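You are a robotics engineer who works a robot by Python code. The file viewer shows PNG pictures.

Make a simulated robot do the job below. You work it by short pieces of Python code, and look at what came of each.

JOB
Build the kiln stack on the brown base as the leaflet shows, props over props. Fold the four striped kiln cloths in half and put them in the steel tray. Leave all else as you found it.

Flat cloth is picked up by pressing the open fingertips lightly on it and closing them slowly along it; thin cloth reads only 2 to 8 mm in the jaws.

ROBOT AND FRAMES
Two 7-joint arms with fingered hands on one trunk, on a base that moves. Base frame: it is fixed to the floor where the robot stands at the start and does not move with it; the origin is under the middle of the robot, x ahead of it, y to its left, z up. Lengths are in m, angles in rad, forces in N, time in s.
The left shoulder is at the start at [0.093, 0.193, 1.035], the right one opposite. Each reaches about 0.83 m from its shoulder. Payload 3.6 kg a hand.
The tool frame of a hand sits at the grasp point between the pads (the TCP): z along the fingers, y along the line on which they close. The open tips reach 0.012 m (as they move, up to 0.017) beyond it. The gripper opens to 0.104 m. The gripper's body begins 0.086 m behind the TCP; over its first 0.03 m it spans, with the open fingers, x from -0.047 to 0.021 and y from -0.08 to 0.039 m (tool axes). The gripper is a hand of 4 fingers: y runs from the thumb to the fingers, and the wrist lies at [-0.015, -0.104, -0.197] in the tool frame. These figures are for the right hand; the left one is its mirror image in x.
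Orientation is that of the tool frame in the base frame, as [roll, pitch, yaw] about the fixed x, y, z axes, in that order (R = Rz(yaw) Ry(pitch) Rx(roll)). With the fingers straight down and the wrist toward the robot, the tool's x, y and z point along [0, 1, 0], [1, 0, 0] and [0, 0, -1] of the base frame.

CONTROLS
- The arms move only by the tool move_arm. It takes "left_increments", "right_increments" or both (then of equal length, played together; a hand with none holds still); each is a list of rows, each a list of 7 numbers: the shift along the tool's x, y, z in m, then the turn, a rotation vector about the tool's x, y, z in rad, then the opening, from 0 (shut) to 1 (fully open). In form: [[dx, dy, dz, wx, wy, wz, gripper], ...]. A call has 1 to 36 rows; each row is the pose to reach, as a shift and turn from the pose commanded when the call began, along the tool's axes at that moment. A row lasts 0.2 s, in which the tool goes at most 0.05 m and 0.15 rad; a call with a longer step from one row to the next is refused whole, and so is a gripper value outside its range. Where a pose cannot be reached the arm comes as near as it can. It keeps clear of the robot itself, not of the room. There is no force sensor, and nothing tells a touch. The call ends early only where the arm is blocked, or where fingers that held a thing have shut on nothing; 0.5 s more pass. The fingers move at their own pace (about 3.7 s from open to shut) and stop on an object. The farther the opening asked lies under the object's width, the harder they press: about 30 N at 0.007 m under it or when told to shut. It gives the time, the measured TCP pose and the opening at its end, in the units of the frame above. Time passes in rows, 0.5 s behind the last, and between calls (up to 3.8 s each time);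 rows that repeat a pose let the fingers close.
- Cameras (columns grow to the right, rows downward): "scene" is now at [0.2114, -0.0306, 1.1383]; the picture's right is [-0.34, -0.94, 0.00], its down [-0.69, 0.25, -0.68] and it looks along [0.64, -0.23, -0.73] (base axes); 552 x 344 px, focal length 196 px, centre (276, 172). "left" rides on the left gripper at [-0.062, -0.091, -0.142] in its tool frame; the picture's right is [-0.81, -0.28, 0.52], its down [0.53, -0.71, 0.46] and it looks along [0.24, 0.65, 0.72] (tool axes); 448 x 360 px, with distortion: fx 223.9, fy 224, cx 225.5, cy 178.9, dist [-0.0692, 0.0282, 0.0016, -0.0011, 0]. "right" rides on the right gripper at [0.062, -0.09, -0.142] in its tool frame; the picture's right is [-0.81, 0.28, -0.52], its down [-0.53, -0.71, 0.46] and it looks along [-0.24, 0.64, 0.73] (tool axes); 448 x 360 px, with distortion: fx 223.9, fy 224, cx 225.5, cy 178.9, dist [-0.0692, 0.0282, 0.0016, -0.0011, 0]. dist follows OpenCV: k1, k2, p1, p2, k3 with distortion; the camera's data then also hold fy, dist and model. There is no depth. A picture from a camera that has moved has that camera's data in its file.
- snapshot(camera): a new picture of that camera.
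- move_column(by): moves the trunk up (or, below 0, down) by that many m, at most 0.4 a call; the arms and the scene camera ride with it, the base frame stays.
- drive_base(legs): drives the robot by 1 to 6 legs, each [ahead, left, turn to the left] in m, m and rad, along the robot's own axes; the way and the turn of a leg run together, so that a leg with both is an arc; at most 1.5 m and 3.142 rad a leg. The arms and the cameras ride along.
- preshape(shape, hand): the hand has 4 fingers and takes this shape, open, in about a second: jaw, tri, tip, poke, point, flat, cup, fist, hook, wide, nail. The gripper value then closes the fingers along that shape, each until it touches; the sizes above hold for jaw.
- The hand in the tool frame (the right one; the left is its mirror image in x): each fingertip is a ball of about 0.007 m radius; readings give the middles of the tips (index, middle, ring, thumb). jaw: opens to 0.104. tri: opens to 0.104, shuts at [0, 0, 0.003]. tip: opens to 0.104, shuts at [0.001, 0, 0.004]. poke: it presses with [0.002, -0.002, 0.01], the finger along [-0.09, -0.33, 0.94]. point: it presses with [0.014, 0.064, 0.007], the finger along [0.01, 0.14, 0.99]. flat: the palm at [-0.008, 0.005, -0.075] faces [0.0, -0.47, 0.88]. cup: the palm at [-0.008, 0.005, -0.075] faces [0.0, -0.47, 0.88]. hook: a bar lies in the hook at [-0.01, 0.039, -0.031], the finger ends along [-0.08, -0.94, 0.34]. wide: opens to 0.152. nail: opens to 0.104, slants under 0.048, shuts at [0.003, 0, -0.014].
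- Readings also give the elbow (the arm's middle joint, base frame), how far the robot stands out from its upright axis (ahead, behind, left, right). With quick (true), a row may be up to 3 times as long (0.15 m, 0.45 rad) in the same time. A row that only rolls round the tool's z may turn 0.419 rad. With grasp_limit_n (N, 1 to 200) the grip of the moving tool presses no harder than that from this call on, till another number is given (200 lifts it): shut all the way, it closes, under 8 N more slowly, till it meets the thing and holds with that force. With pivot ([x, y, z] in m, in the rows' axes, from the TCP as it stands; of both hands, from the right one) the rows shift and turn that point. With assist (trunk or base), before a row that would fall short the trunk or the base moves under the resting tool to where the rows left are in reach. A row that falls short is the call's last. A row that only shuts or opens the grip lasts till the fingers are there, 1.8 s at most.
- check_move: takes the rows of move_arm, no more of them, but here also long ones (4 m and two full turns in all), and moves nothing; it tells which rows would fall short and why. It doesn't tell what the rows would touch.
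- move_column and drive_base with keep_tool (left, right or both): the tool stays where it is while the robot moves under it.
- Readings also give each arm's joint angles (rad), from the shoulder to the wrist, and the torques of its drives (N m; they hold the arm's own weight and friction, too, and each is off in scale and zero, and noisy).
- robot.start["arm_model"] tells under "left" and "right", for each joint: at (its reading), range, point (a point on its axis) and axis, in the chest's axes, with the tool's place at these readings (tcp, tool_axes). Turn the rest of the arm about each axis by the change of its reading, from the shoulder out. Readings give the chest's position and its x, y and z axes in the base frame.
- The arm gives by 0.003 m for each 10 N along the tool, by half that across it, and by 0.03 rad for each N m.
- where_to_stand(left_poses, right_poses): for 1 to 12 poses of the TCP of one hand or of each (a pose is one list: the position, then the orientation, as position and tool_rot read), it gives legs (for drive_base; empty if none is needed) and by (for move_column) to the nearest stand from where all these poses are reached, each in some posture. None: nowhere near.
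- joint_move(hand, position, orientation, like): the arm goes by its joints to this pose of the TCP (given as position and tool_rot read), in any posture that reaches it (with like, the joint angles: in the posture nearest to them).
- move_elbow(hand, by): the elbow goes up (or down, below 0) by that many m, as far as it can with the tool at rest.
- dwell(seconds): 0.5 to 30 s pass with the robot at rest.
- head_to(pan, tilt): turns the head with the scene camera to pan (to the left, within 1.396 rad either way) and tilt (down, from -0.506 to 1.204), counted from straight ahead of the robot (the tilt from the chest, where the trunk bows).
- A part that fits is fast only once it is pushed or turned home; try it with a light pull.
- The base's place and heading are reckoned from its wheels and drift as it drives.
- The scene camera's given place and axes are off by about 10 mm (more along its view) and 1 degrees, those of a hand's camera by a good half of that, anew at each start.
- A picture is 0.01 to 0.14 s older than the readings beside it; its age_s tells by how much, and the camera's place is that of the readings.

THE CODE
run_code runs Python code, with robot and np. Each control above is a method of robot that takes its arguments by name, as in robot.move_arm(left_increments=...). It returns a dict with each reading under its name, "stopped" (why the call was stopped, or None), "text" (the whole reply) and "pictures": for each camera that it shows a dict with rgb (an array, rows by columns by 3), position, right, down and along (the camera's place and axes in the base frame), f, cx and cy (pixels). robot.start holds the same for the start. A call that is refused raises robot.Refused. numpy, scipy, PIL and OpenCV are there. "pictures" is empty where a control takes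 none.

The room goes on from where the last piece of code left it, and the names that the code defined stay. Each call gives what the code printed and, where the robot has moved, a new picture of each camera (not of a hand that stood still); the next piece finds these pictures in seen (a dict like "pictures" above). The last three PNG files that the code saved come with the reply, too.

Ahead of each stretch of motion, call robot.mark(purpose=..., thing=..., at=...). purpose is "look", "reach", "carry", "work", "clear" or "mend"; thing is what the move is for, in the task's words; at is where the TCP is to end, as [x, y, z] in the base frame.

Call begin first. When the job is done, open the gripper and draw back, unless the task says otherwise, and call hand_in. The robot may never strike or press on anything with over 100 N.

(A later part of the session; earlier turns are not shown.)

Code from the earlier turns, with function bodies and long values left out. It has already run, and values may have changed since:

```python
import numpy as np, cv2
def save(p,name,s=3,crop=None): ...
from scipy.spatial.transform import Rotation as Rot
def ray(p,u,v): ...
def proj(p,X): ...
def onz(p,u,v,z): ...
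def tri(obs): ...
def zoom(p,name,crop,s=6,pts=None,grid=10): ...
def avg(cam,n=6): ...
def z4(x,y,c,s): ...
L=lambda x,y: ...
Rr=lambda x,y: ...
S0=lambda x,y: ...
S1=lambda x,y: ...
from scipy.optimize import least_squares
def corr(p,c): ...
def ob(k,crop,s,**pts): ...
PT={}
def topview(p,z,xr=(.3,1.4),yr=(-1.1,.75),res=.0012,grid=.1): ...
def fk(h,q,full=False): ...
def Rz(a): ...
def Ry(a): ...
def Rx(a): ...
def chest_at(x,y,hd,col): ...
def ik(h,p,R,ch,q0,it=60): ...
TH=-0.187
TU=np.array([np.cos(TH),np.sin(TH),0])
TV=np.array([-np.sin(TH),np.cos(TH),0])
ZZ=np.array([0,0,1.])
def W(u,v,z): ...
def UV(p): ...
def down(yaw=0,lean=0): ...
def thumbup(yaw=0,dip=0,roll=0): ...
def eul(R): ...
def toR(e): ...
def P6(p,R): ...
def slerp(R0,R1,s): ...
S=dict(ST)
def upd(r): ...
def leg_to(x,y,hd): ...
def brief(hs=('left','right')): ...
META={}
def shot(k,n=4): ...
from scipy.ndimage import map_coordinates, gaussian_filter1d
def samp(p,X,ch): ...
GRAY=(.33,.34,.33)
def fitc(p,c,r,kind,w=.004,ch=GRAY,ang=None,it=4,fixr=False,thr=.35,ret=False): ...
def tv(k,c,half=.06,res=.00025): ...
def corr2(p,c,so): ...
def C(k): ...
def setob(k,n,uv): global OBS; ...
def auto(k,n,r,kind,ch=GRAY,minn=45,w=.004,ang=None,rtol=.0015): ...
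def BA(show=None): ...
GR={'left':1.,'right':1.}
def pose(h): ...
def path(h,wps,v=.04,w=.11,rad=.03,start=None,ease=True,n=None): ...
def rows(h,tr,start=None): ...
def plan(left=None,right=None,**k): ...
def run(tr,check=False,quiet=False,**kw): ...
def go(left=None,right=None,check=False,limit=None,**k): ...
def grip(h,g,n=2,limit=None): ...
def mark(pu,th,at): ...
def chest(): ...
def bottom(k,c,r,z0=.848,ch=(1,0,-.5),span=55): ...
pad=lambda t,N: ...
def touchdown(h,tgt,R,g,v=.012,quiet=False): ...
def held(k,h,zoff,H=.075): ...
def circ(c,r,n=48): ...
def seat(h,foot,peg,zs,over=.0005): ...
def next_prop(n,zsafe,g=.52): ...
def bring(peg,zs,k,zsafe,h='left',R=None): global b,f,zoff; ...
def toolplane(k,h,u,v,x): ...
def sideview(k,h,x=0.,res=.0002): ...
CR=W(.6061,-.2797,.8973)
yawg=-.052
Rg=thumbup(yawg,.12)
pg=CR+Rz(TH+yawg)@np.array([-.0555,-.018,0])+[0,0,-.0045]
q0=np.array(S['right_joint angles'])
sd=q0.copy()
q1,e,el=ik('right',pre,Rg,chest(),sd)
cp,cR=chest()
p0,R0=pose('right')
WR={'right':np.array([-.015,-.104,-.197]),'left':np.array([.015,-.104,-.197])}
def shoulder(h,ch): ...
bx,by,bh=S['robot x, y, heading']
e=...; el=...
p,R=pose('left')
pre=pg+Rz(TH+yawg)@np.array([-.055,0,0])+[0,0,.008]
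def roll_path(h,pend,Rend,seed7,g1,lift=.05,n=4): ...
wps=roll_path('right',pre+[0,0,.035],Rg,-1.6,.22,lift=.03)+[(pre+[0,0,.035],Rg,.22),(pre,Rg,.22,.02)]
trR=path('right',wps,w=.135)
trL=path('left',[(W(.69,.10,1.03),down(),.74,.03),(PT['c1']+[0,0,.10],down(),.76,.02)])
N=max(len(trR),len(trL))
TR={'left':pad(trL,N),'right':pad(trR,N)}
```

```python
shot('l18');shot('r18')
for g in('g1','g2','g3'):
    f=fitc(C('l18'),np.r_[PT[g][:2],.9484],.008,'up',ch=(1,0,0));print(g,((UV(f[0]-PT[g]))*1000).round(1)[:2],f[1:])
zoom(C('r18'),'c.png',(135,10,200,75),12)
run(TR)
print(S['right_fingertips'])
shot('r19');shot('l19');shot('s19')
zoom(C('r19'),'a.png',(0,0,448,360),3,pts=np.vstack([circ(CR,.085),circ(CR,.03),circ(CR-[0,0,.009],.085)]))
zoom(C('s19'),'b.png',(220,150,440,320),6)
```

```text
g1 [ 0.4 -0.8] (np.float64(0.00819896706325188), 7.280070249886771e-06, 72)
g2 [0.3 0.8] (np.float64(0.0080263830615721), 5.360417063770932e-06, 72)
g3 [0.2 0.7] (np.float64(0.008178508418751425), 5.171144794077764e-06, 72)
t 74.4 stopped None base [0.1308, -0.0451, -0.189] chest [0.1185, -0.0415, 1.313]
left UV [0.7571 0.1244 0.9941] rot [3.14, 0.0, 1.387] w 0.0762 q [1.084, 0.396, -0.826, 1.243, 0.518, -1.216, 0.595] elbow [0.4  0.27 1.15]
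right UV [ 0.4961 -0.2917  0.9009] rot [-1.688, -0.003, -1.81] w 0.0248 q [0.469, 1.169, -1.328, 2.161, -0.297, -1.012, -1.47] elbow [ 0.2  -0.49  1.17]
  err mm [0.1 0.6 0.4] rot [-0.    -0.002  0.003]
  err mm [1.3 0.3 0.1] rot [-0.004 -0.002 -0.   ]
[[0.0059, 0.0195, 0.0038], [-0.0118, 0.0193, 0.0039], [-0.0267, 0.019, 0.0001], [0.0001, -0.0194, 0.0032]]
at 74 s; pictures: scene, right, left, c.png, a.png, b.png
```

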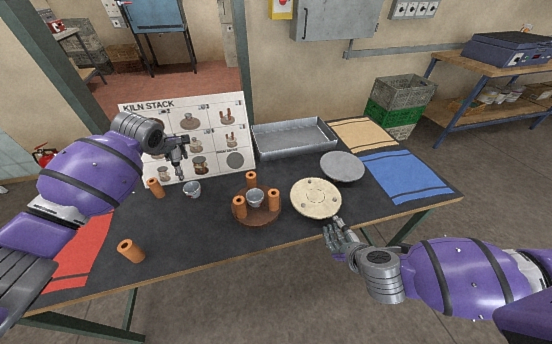

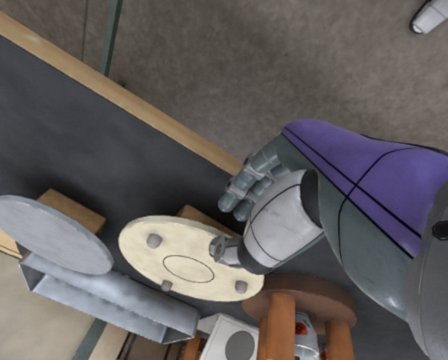

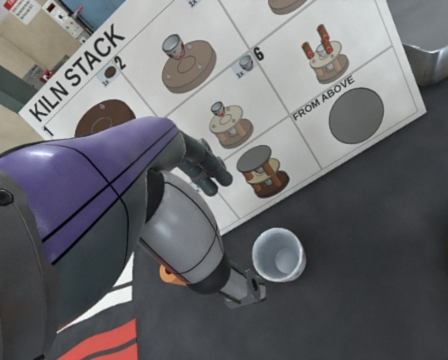

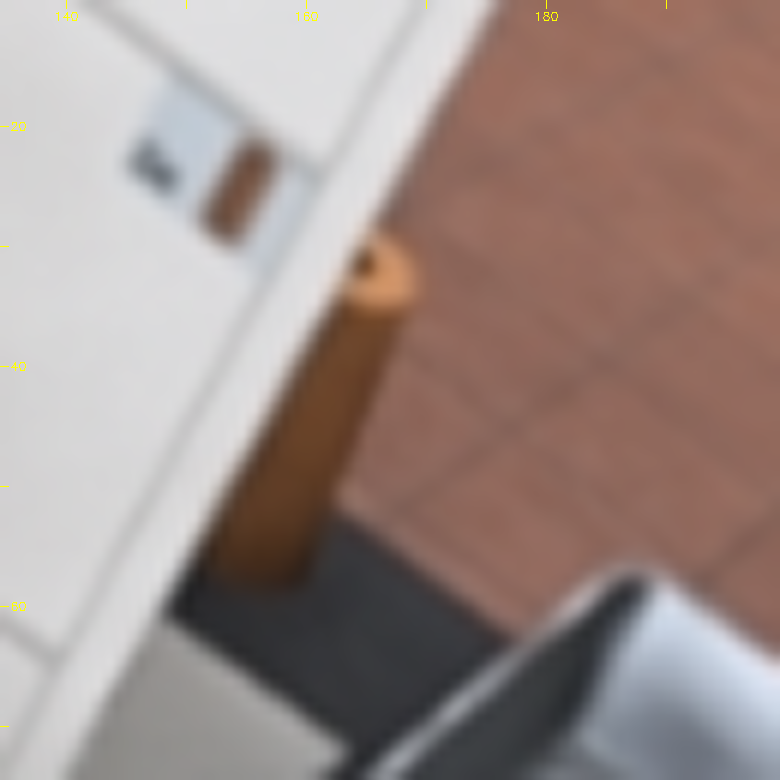

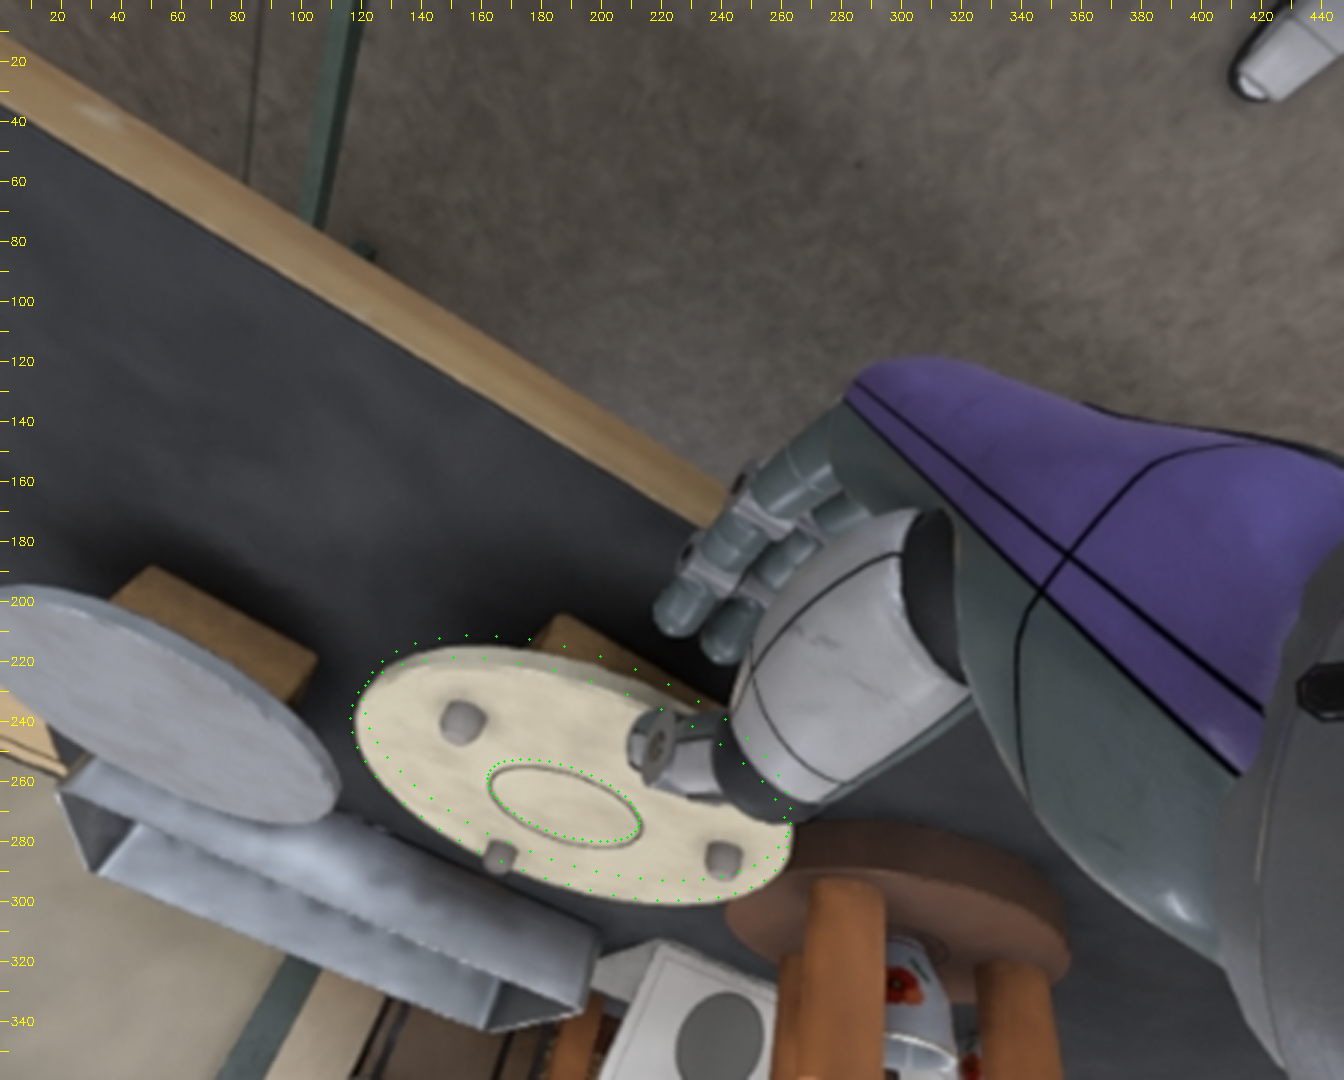

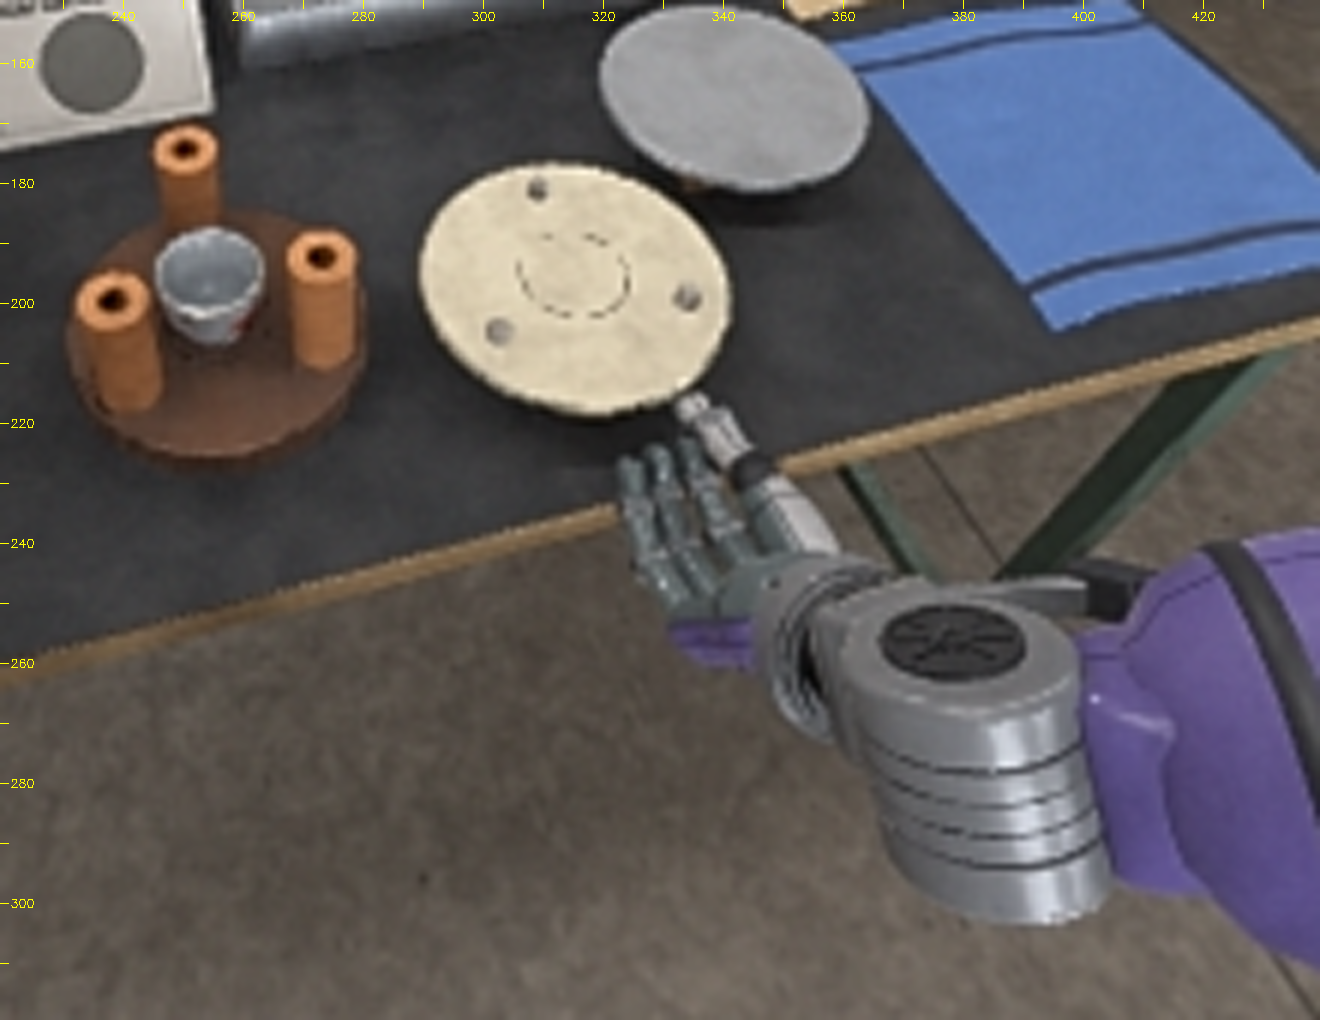

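```python
print(auto('r19','ring2',.03,'dark'),auto('r18','ring2',.03,'dark'),auto('l19','c1',.0273,'bright'))
ob('r19',(0,0),3,fa=(721,1045))
BA(['ring','ring2','c1','pD','pE'])
r19=C('r19')
for n,(x,y) in dict(cb=(563,614),gb1=(155,567),gb2=(318,658),edge=(400,344)).items(): print(n,UV(onz(r19,x/3-.5,y/3-.5,.848)))
print('foot',UV(onz(r19,1250/3,100/3,.1)))
CR=PT['ring2'].copy()
def zedge(k,c,r,angs,z0,ch=GRAY):
    a=np.radians(angs);zs=z0+np.linspace(-.014,.004,91)
    X=np.stack([np.broadcast_to((c[0]+r*np.cos(a))[:,None],(len(a),91)),np.broadcast_to((c[1]+r*np.sin(a))[:,None],(len(a),91)),np.broadcast_to(zs,(len(a),91))],2)
    V=np.nanmean(samp(C(k),X,ch),0);return dict(zip(zs[::5].round(4),V[::5].round()))
print({float(a):float(b) for a,b in zedge('r19',CR,.085,np.arange(195,235,3),.897).items()})
f=fitc(r19,CR,.085,'down',ang=np.r_[-90:60:3]);print(UV(f[0]),f[1:])
zoom(r19,'a.png',(100,170,280,310),7,pts=np.vstack([circ(CR,.085,90),circ(CR-[0,0,.008],.085,90)]))
```

```text
(array([ 0.5486, -0.3855,  0.8973]), np.float64(0.030293882978185895), 0.00017189110586195155, 61) (array([ 0.5433, -0.3877,  0.8973]), np.float64(0.029868908948343053), 0.0001922648623221123, 72) (array([ 0.7669, -0.0193,  0.8937]), np.float64(0.027317663393554525), 0.00017223820650934946, 70)
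rms 0.35 {'scene': array([ 0.0142,  0.0062,  0.002 , -0.0021, -0.0057,  0.0147]), 'left': array([ 0.0076,  0.0036,  0.0016, -0.0064, -0.0008,  0.0056]), 'right': array([ 0.0031,  0.0009, -0.0004, -0.0004, -0.0015,  0.0006])} {0: array([-0.0003, -0.0001,  0.0012]), 1: array([0., 0., 0.])}
ring [ 0.6453 -0.0825  0.8742]
ring2 [ 0.6064 -0.2789  0.8984]
c1 [0.7572 0.1247 0.8944]
pD [0.7914 0.2474 0.9239]
pE [0.565  0.2757 0.9238]
cb [ 0.5672 -0.3164  0.848 ]
gb1 [ 0.6857 -0.4796  0.848 ]
gb2 [ 0.6916 -0.3976  0.848 ]
edge [ 0.495  -0.4033  0.848 ]
foot [0.239  0.0573 0.1   ]
{0.883: 35.0, 0.884: 35.0, 0.885: 36.0, 0.886: 36.0, 0.887: 36.0, 0.888: 34.0, 0.889: 35.0, 0.89: 59.0, 0.891: 108.0, 0.892: 145.0, 0.893: 153.0, 0.894: 152.0, 0.895: 151.0, 0.896: 152.0, 0.897: 163.0, 0.898: 176.0, 0.899: 181.0, 0.9: 186.0, 0.901: 191.0}
[ 0.6069 -0.279   0.8984] (np.float64(0.08317234882051333), 0.0002649681262754805, 44)
at 74 s; pictures: a.png
```

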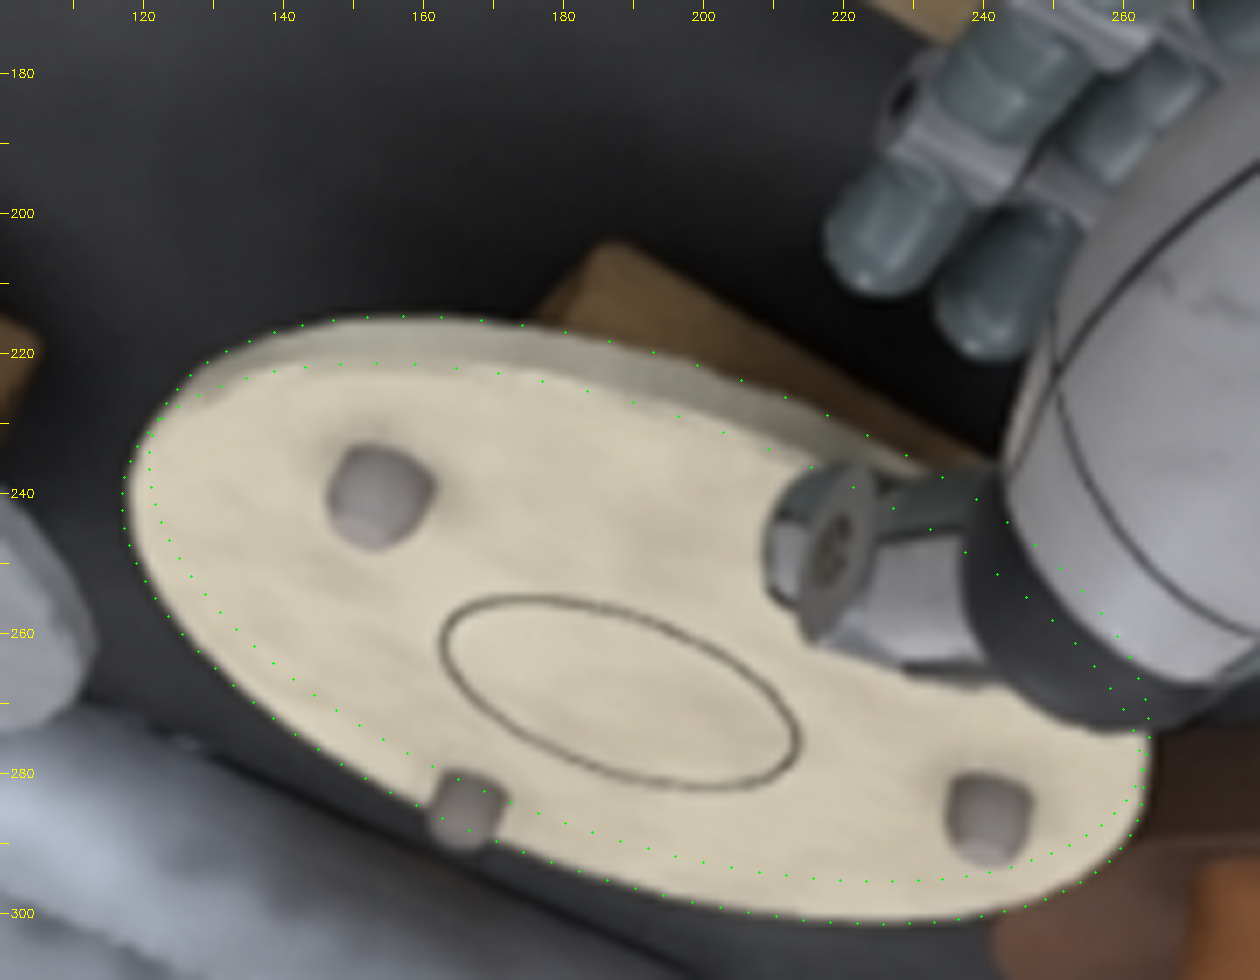

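```python
pg=CR+Rz(TH+yawg)@np.array([-.056,-.018,0])+[0,0,-.004]
mark('reach','cream shelf',pg)
fw=Rz(TH+yawg)@np.array([1.,0,0])
go(right=[(pg-.042*fw+[0,0,.003],Rg,.22,.012),(pg+[0,0,.003],Rg,.22,.014),(pg+[0,0,.0005],thumbup(yawg,.08),.16,.004)])
grip('right',0.,n=2,limit=200)
brief(['right']);print(S['right_joint torques']);TQ0=np.array(S['right_joint torques'])
shot('r20');shot('s20')
zoom(C('r20'),'a.png',(80,100,400,340),4,pts=np.vstack([circ(CR,.085,90),circ(CR,.03)]))
```

```text
t 76.5 stopped None base [0.1307, -0.0451, -0.189] chest [0.113, -0.0399, 1.313]
right UV [ 0.5281 -0.2925  0.8941] rot [-1.723, 0.006, -1.8] w 0.017 q [0.583, 1.127, -1.344, 2.061, -0.141, -0.937, -1.553] elbow [ 0.22 -0.48  1.17]
  err mm [-21.4   1.5  -0.8] rot [0.023 0.069 0.01 ]
right w 0.0085 tips [[0.0136, 0.0082, 0.0023], [-0.0113, 0.0095, 0.0024], [-0.0271, 0.01, -0.0005], [0.0013, -0.0083, 0.0018]] None
t 77.5 stopped None base [0.1309, -0.0451, -0.189] chest [0.1184, -0.0415, 1.3131]
right UV [ 0.5504 -0.2941  0.8957] rot [-1.655, 0.003, -1.814] w 0.0085 q [0.576, 1.089, -1.323, 2.005, -0.227, -0.932, -1.508] elbow [ 0.22 -0.48  1.16]
[5.63, 6.79, 3.4, 2.54, -0.35, 0.16, 0.07]
at 78 s; pictures: scene, right, a.png
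```

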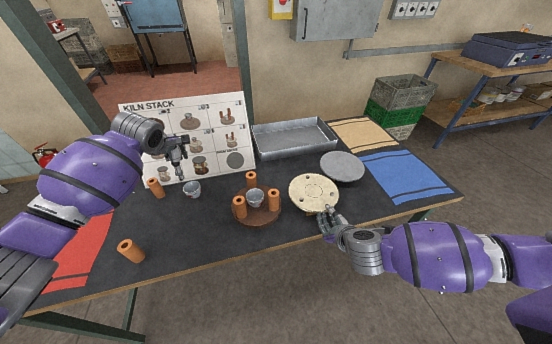

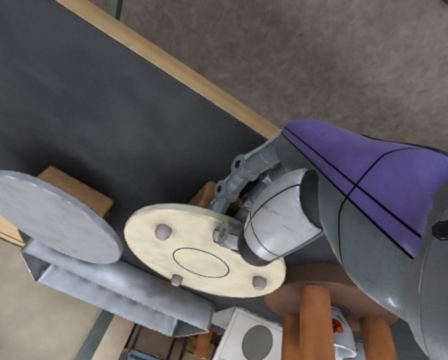

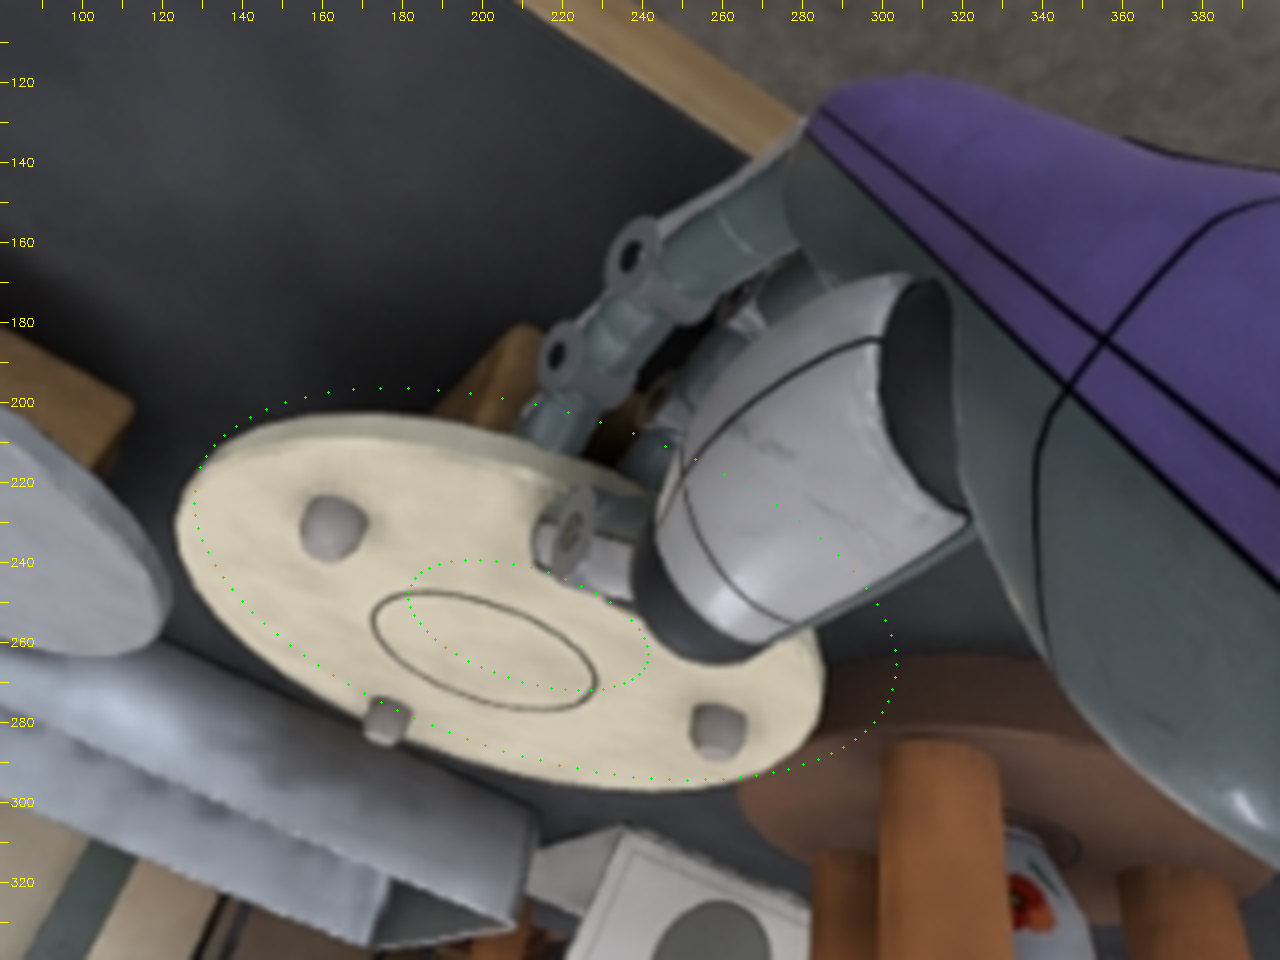

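```python
def toolray(k,h,u,v):
    t=np.array(META[k][h+'_position']);R=toR(META[k][h+'_tool_rot']);o,d=ray(C(k),u,v);return R.T@(o-t),R.T@d
def tri_r(rs):
    A=np.zeros((3,3));b=np.zeros(3)
    for o,d in rs: M=np.eye(3)-np.outer(d,d);A+=M;b+=M@o
    return np.linalg.solve(A,b)
for n,a,b_ in[('PIP',(385,172),(696,181)),('DIP',(490,312),(648,311)),('thumb',(570,740),(334,351))]:
    print(n,tri_r([toolray('l11','left',150+a[0]/6-.5,130+a[1]/6-.5),toolray('r12','left',b_[0]/7-.5,b_[1]/7-.5)]))
for n,(x,y) in dict(PIP=(632,255),DIP=(557,357)).items():
    print(n,[toolplane('r20','right',80+x/4-.5,100+y/4-.5,xx) for xx in(.016,.02)])
def fitdisc(ks,c,rv,feats,it=5,w=.004,fixz=False):
    """feats: (picture,radius,dz,kind,angles,channel); returns centre and tilt vector"""
    x=np.r_[c,rv[:2]].astype(float)
    for i in range(it):
        D=[]
        for k,r,dz,kind,ang,ch in feats:
            p=C(k);R=Rot.from_rotvec([x[3],x[4],0]).as_matrix();a=np.radians(ang);d=np.stack([np.cos(a),np.sin(a),0*a],1)
            X=x[:3]+(d*r+[0,0,dz])@R.T;uv=proj(p,X);uo=proj(p,X+.001*d@R.T)-uv;ut=proj(p,X+.001*np.cross(ZZ,d)@R.T)-uv
            nrm=np.stack([ut[:,1],-ut[:,0]],1);nrm/=np.linalg.norm(nrm,axis=1)[:,None];nrm*=np.sign((nrm*uo).sum(1))[:,None]
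            wp=max(2.,w*p['f']/np.linalg.norm(x[:3]-p['position']))*(1 if i<3 else .6);ts=np.linspace(-wp,wp,41);Q=uv[:,None]+nrm[:,None]*ts[None,:,None]
            im=p['rgb'].astype(float)@np.array(ch,float);V=gaussian_filter1d(map_coordinates(im,[Q[...,1],Q[...,0]],order=3,mode='nearest'),1.5,axis=1)
            G={'up':np.gradient(V,axis=1),'down':-np.gradient(V,axis=1),'dark':np.median(V,1)[:,None]-V}[kind]
            j=G[:,2:-2].argmax(1)+2;s=G[np.arange(len(a)),j];ok=(j>2)&(j<38)&(uv[:,0]>2)&(uv[:,1]>2)&(uv[:,0]<im.shape[1]-3)&(uv[:,1]<im.shape[0]-3)
            if ok.sum()<3: continue
            ok&=s>.3*np.percentile(s[ok],70);D.append((p,(d*r+[0,0,dz])[ok],(uv+nrm*ts[j][:,None])[ok],nrm[ok]))
        def f(y):
            R=Rot.from_rotvec([y[3],y[4],0]).as_matrix()
            return np.concatenate([((proj(p,y[:3]+L@R.T)-q)*n).sum(1) for p,L,q,n in D]+[[(y[2]-c[2])*(1e5 if fixz else 1)]])
        o=least_squares(f,x,loss='cauchy',f_scale=.4,x_scale=[.001]*3+[.01]*2);x=o.x
    rv=np.array([x[3],x[4],0]);n=Rot.from_rotvec(rv).apply(ZZ)
    print('disc UV',UV(x[:3]),'slope along u %.3f along v %.3f'%(-n@TU/n[2],-n@TV/n[2]),'res',np.median(np.abs(o.fun)).round(2),'inl',(np.abs(o.fun)<.7).sum(),'/',len(o.fun))
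    return x[:3],rv
def dpts(c,rv,r,dz=0,n=90): return c+Rot.from_rotvec(rv).apply(circ([0,0,dz],r,n))
ALL=np.arange(0,360,5.)
c0=onz(C('r20'),80+484/4-.5,100+651/4-.5,.8984);print(UV(c0))
cD,rvD=fitdisc(0,c0,np.zeros(3),[('r20',.03,0,'dark',ALL,GRAY),('r20',.085,0,'down',np.r_[-110:50:4],GRAY),('r20',.085,-.008,'down',np.r_[190:240:3],GRAY),('s20',.085,0,'down',np.r_[-110:90:5],GRAY)])
zoom(C('r20'),'a.png',(80,100,400,340),4,pts=np.vstack([dpts(cD,rvD,.085),dpts(cD,rvD,.03)]))
zoom(C('s20'),'b.png',(220,150,400,280),7,pts=np.vstack([dpts(cD,rvD,.085)]))
```

```text
PIP [-0.0183  0.0356 -0.0335]
DIP [-0.0167  0.0283 -0.0091]
thumb [-0.0098 -0.033  -0.018 ]
PIP [array([ 0.016 ,  0.0458, -0.0171]), array([ 0.02  ,  0.0344, -0.0278])]
DIP [array([0.016 , 0.0295, 0.0051]), array([ 0.02  ,  0.0195, -0.0074])]
[ 0.6267 -0.2811  0.8984]
disc UV [ 0.6297 -0.2801  0.8983] slope along u -0.012 along v 0.004 res 0.11 inl 167 / 168
at 78 s; pictures: a.png, b.png
```

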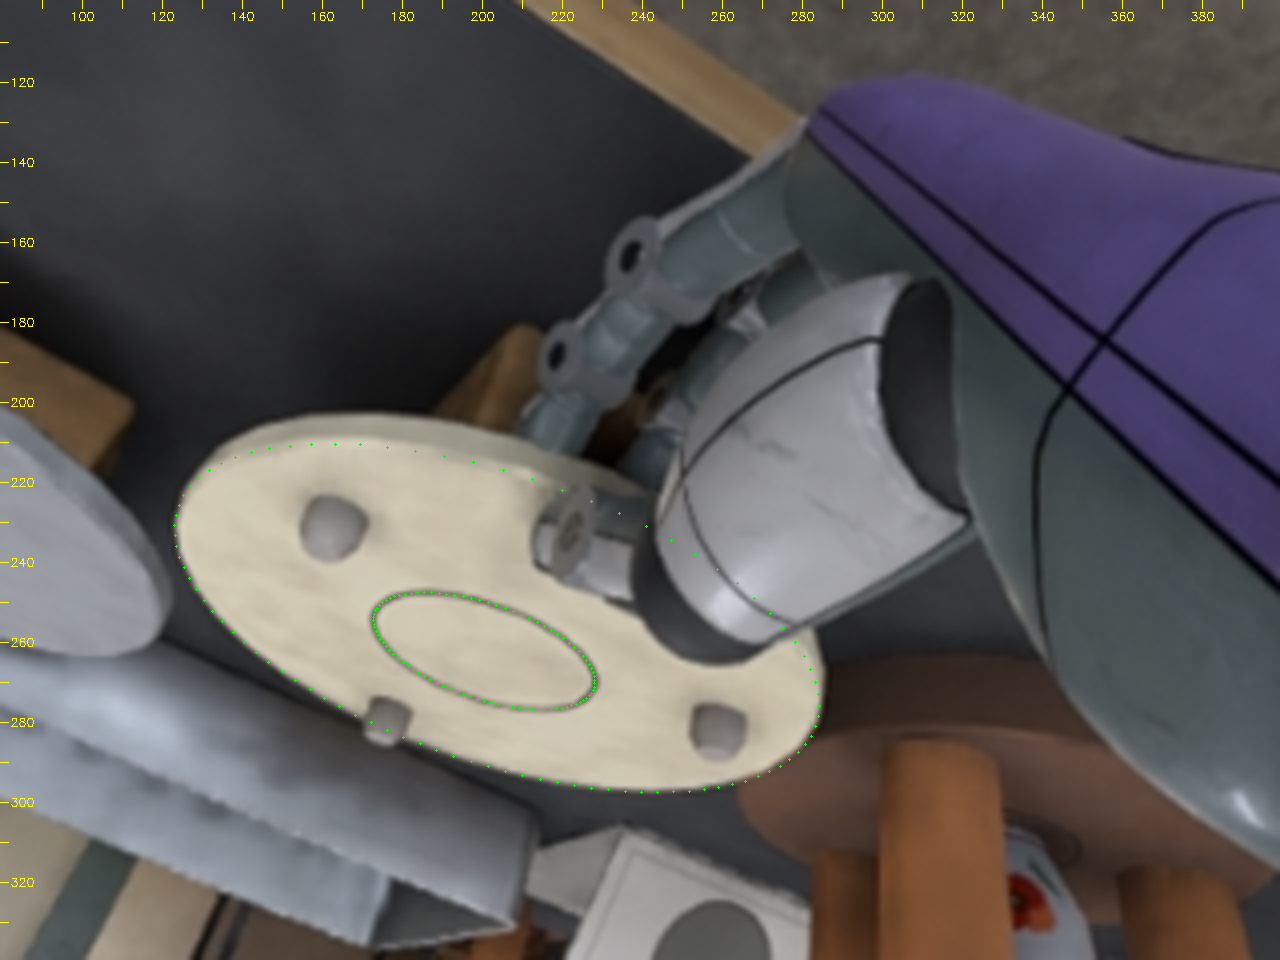

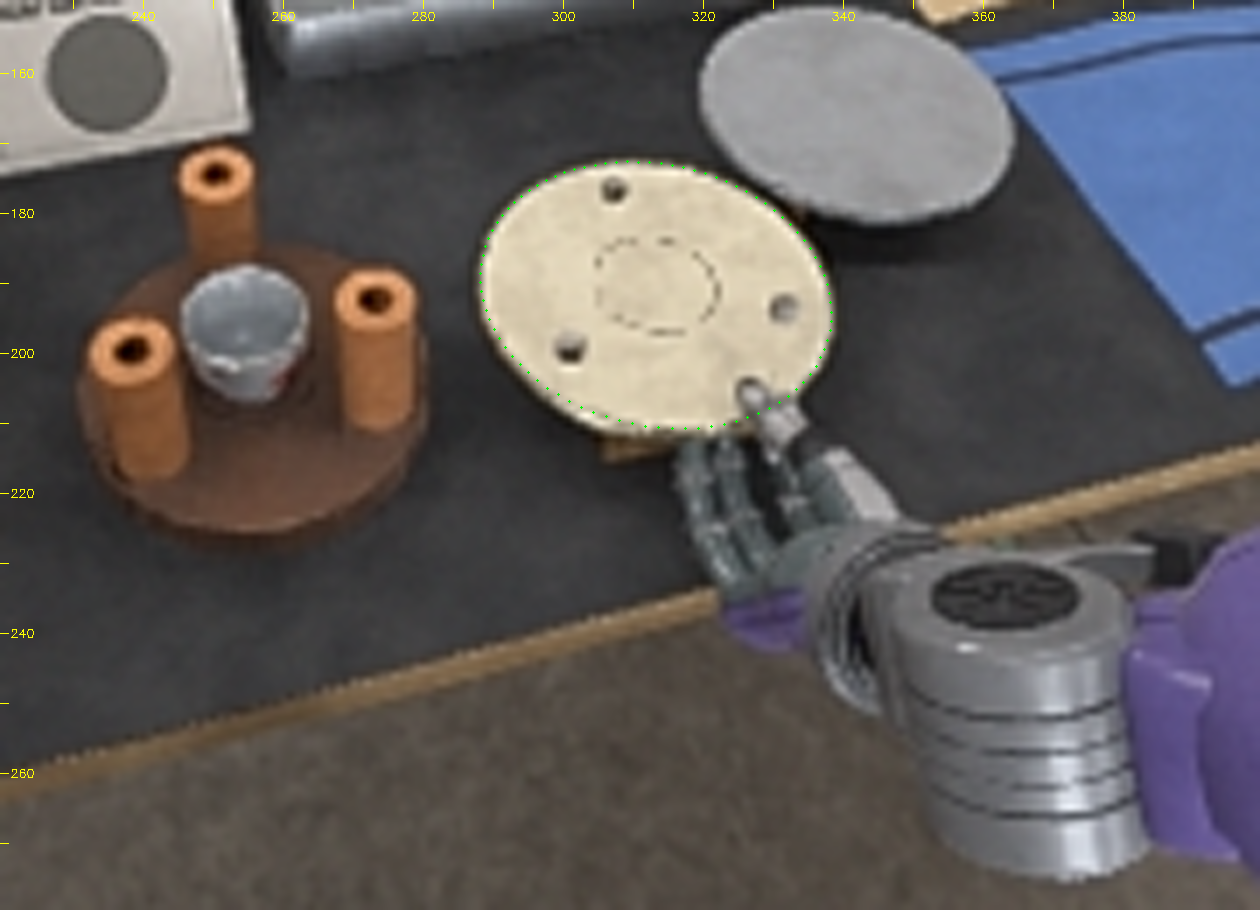

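```python
p,R=pose('right')
t=p-.037*TU+[0,0,.0012]
mark('mend','cream shelf',t)
go(right=[(t,thumbup(yawg,.10),None,.008)])
print(S['right_fingertips'])
shot('r21');shot('s21')
DF=lambda r,s:[(r,.03,0,'dark',ALL,GRAY),(r,.085,0,'down',np.r_[-110:50:4],GRAY),(r,.085,-.008,'down',np.r_[195:240:3],GRAY),(s,.085,0,'down',np.r_[-110:90:5],GRAY)]
cD,rvD=fitdisc(0,cD-.037*TU,np.zeros(3),DF('r21','s21'))
zoom(C('r21'),'a.png',(80,100,400,340),4,pts=np.vstack([dpts(cD,rvD,.085),dpts(cD,rvD,.03)]))
print(UV(onz(C('r19'),563/3-.5,614/3-.5,.849)))
```

```text
t 79.4 stopped None base [0.1308, -0.0451, -0.189] chest [0.1185, -0.0415, 1.3131]
right UV [ 0.5132 -0.2946  0.8955] rot [-1.667, -0.004, -1.804] w 0.0085 q [0.503, 1.145, -1.339, 2.096, -0.302, -0.972, -1.461] elbow [ 0.2  -0.48  1.17]
  err mm [-0.2 -0.5 -1.4] rot [-0.005 -0.003  0.006]
[[0.0077, 0.01, 0.0033], [-0.0093, 0.0103, 0.0032], [-0.0271, 0.01, -0.0005], [0.0005, -0.0078, 0.0006]]
disc UV [ 0.5925 -0.2788  0.898 ] slope along u -0.003 along v 0.003 res 0.11 inl 164 / 166
[ 0.5659 -0.3166  0.849 ]
at 79 s; pictures: scene, right, a.png
```

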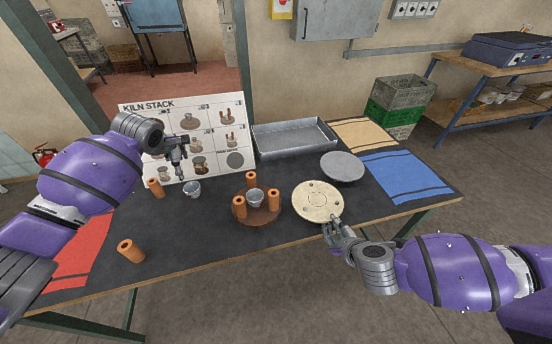

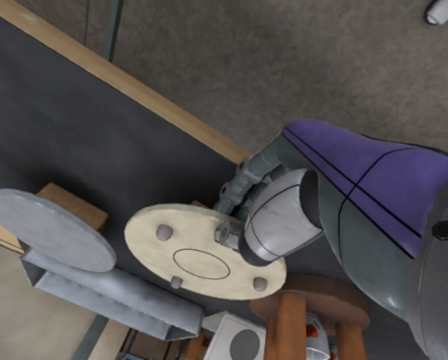

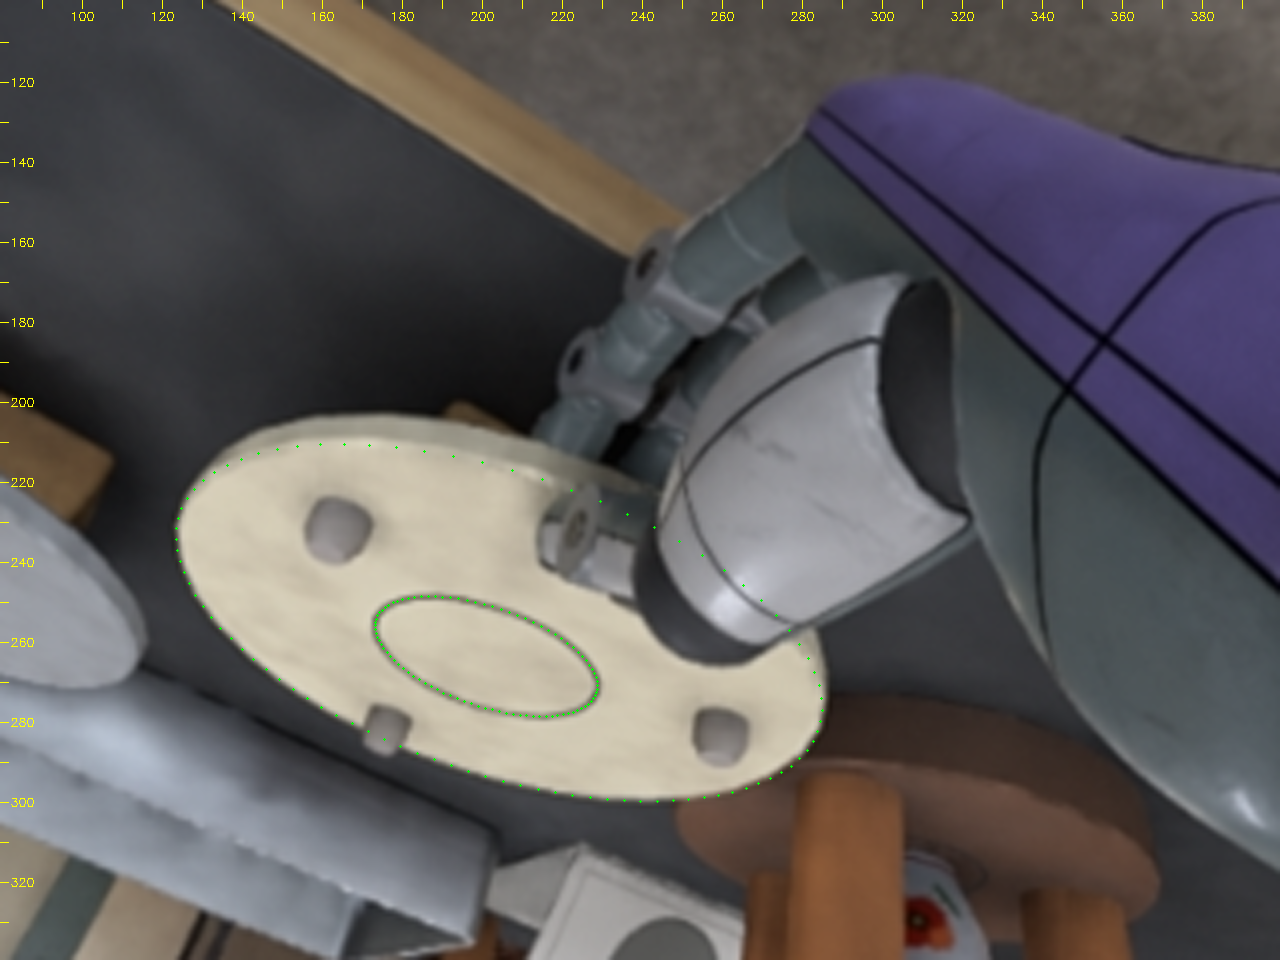

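```python
print('block corner',UV(onz(C('r21'),80+460/4-.5,100+402/4-.5,.849)))
for n,(x,y) in dict(h3=(338,543),h2=(385,747),h1=(721,750)).items():
    X=onz(C('r21'),80+x/4-.5,100+y/4-.5,.9055)-cD;print(n,UV(X),np.degrees(np.arctan2(X@TV,X@TU)).round(1))
p,R=pose('right')
pg=np.r_[cD[:2],.895]+Rz(TH+yawg)@np.array([-.0435,-.0115,0])
mark('mend','cream shelf',pg)
grip('right',.175,n=1)
Rd=thumbup(yawg,.36)
go(right=[(np.r_[p[:2],.895],Rd,None,.01),(pg,Rd,None,.009)],w=.07)
print(S['right_fingertips'])
shot('r22');shot('s22')
cD2,rvD2=fitdisc(0,cD,np.zeros(3),DF('r22','s22'))
zoom(C('r22'),'a.png',(80,100,400,340),4,pts=np.vstack([dpts(cD2,rvD2,.085),dpts(cD2,rvD2,.03)]))
```

```text
block corner [ 0.5662 -0.317   0.849 ]
h3 [-0.0351 -0.0516  0.0075] -124.3
h2 [0.0675 0.0007 0.0075] 0.6
h1 [-0.0296  0.0555  0.0075] 118.1
right w 0.0207 tips [[0.0091, 0.0141, 0.0026], [-0.011, 0.0139, 0.0031], [-0.0274, 0.0154, 0.0002], [0.001, -0.0123, 0.0009]] None
t 82.8 stopped None base [0.1308, -0.0451, -0.189] chest [0.1183, -0.0415, 1.3131]
right UV [ 0.5483 -0.2888  0.8957] rot [-1.927, -0.001, -1.811] w 0.017 q [0.735, 1.101, -1.325, 2.049, 0.297, -1.012, -1.812] elbow [ 0.24 -0.48  1.18]
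  err mm [-0.2 -0.8  0.7] rot [-0.002 -0.003 -0.001]
[[0.0064, 0.0166, 0.0036], [-0.011, 0.016, 0.0042], [-0.0266, 0.0176, 0.0005], [0.0002, -0.0175, 0.0031]]
disc UV [ 0.5918 -0.2793  0.8979] slope along u -0.007 along v 0.006 res 0.13 inl 150 / 150
at 83 s; pictures: scene, right, a.png
```

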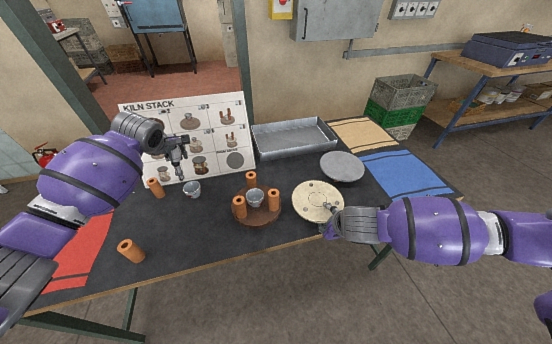

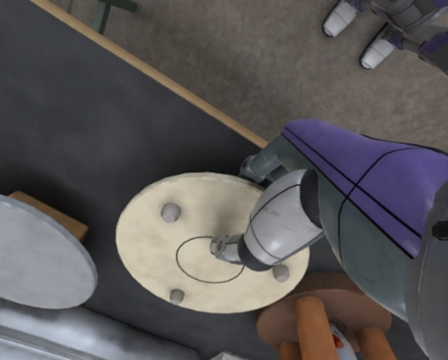

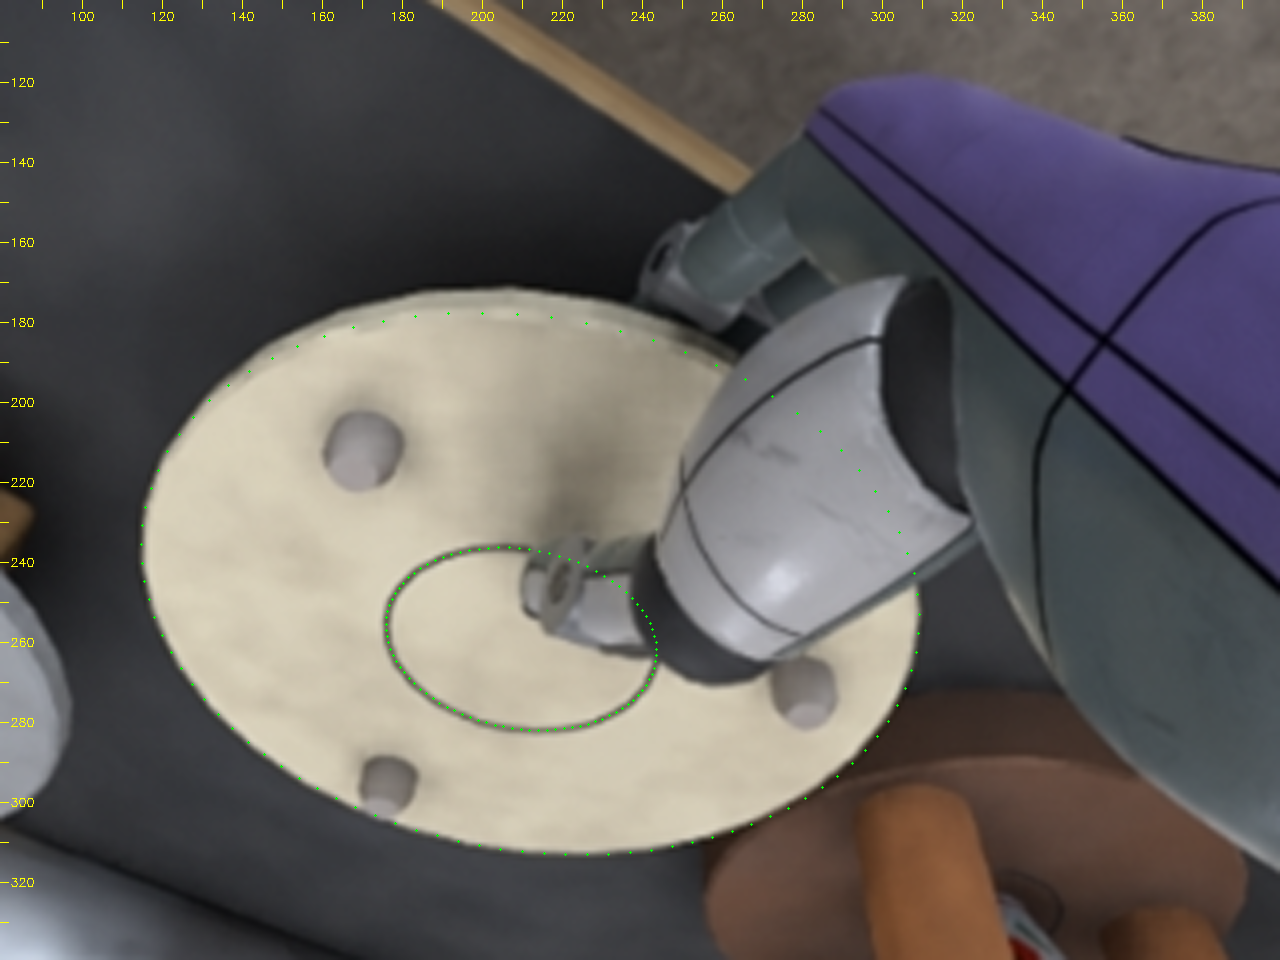

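```python
p,R=pose('right');pg=np.r_[p[:2],.8948]
mark('reach','cream shelf',pg)
go(right=[(pg,thumbup(yawg,.2),.11,.01)],w=.05)
grip('right',0.,n=1)
mark('carry','cream shelf',W(.60,-.095,.954))
go(right=[(pg+[0,0,.006],thumbup(yawg,.15),None,.004),(pg+[0,0,.03],thumbup(yawg,.1),None,.008)])
print(S['right_fingertips'],np.array(S['right_joint torques'])-TQ0)
shot('r23');shot('s23')
zoom(C('r23'),'b.png',(80,100,400,340),4)
cD,rvD=fitdisc(0,cD2+[0,0,.03],np.zeros(3),DF('r23','s23'),w=.008,it=7)
zoom(C('r23'),'a.png',(80,100,400,340),4,pts=np.vstack([dpts(cD,rvD,.085),dpts(cD,rvD,.03)]))
```

```text
t 84.1 stopped None base [0.1308, -0.0451, -0.189] chest [0.1183, -0.0415, 1.3131]
right UV [ 0.5488 -0.2877  0.8948] rot [-1.771, 0.005, -1.812] w 0.0107 q [0.63, 1.091, -1.314, 2.039, -0.002, -0.962, -1.649] elbow [ 0.23 -0.48  1.17]
  err mm [0.5 1.1 0. ] rot [ 0.005 -0.001 -0.002]
right w 0.0015 tips [[0.0053, 0.0079, 0.0041], [-0.0096, 0.008, 0.0035], [-0.0267, 0.0104, -0.0004], [-0.0005, -0.0096, 0.0028]] None
t 86.9 stopped None base [0.1308, -0.0451, -0.189] chest [0.1186, -0.0417, 1.3131]
right UV [ 0.5481 -0.2897  0.9241] rot [-1.672, -0.003, -1.808] w 0.0007 q [0.597, 1.131, -1.292, 2.112, -0.131, -0.991, -1.587] elbow [ 0.22 -0.48  1.17]
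  err mm [-0.1 -0.9 -0.7] rot [-0.003  0.002  0.002]
[[0.0054, 0.0083, 0.0028], [-0.0108, 0.0068, 0.0041], [-0.027, 0.0074, -0.0012], [0.0012, -0.0097, 0.0027]] [ 2.6   1.22  2.08  0.95 -1.01 -0.02 -0.08]
disc UV [ 0.5834 -0.2778  0.9234] slope along u 0.049 along v -0.075 res 1.19 inl 34 / 96
at 87 s; pictures: scene, right, b.png, a.png
```

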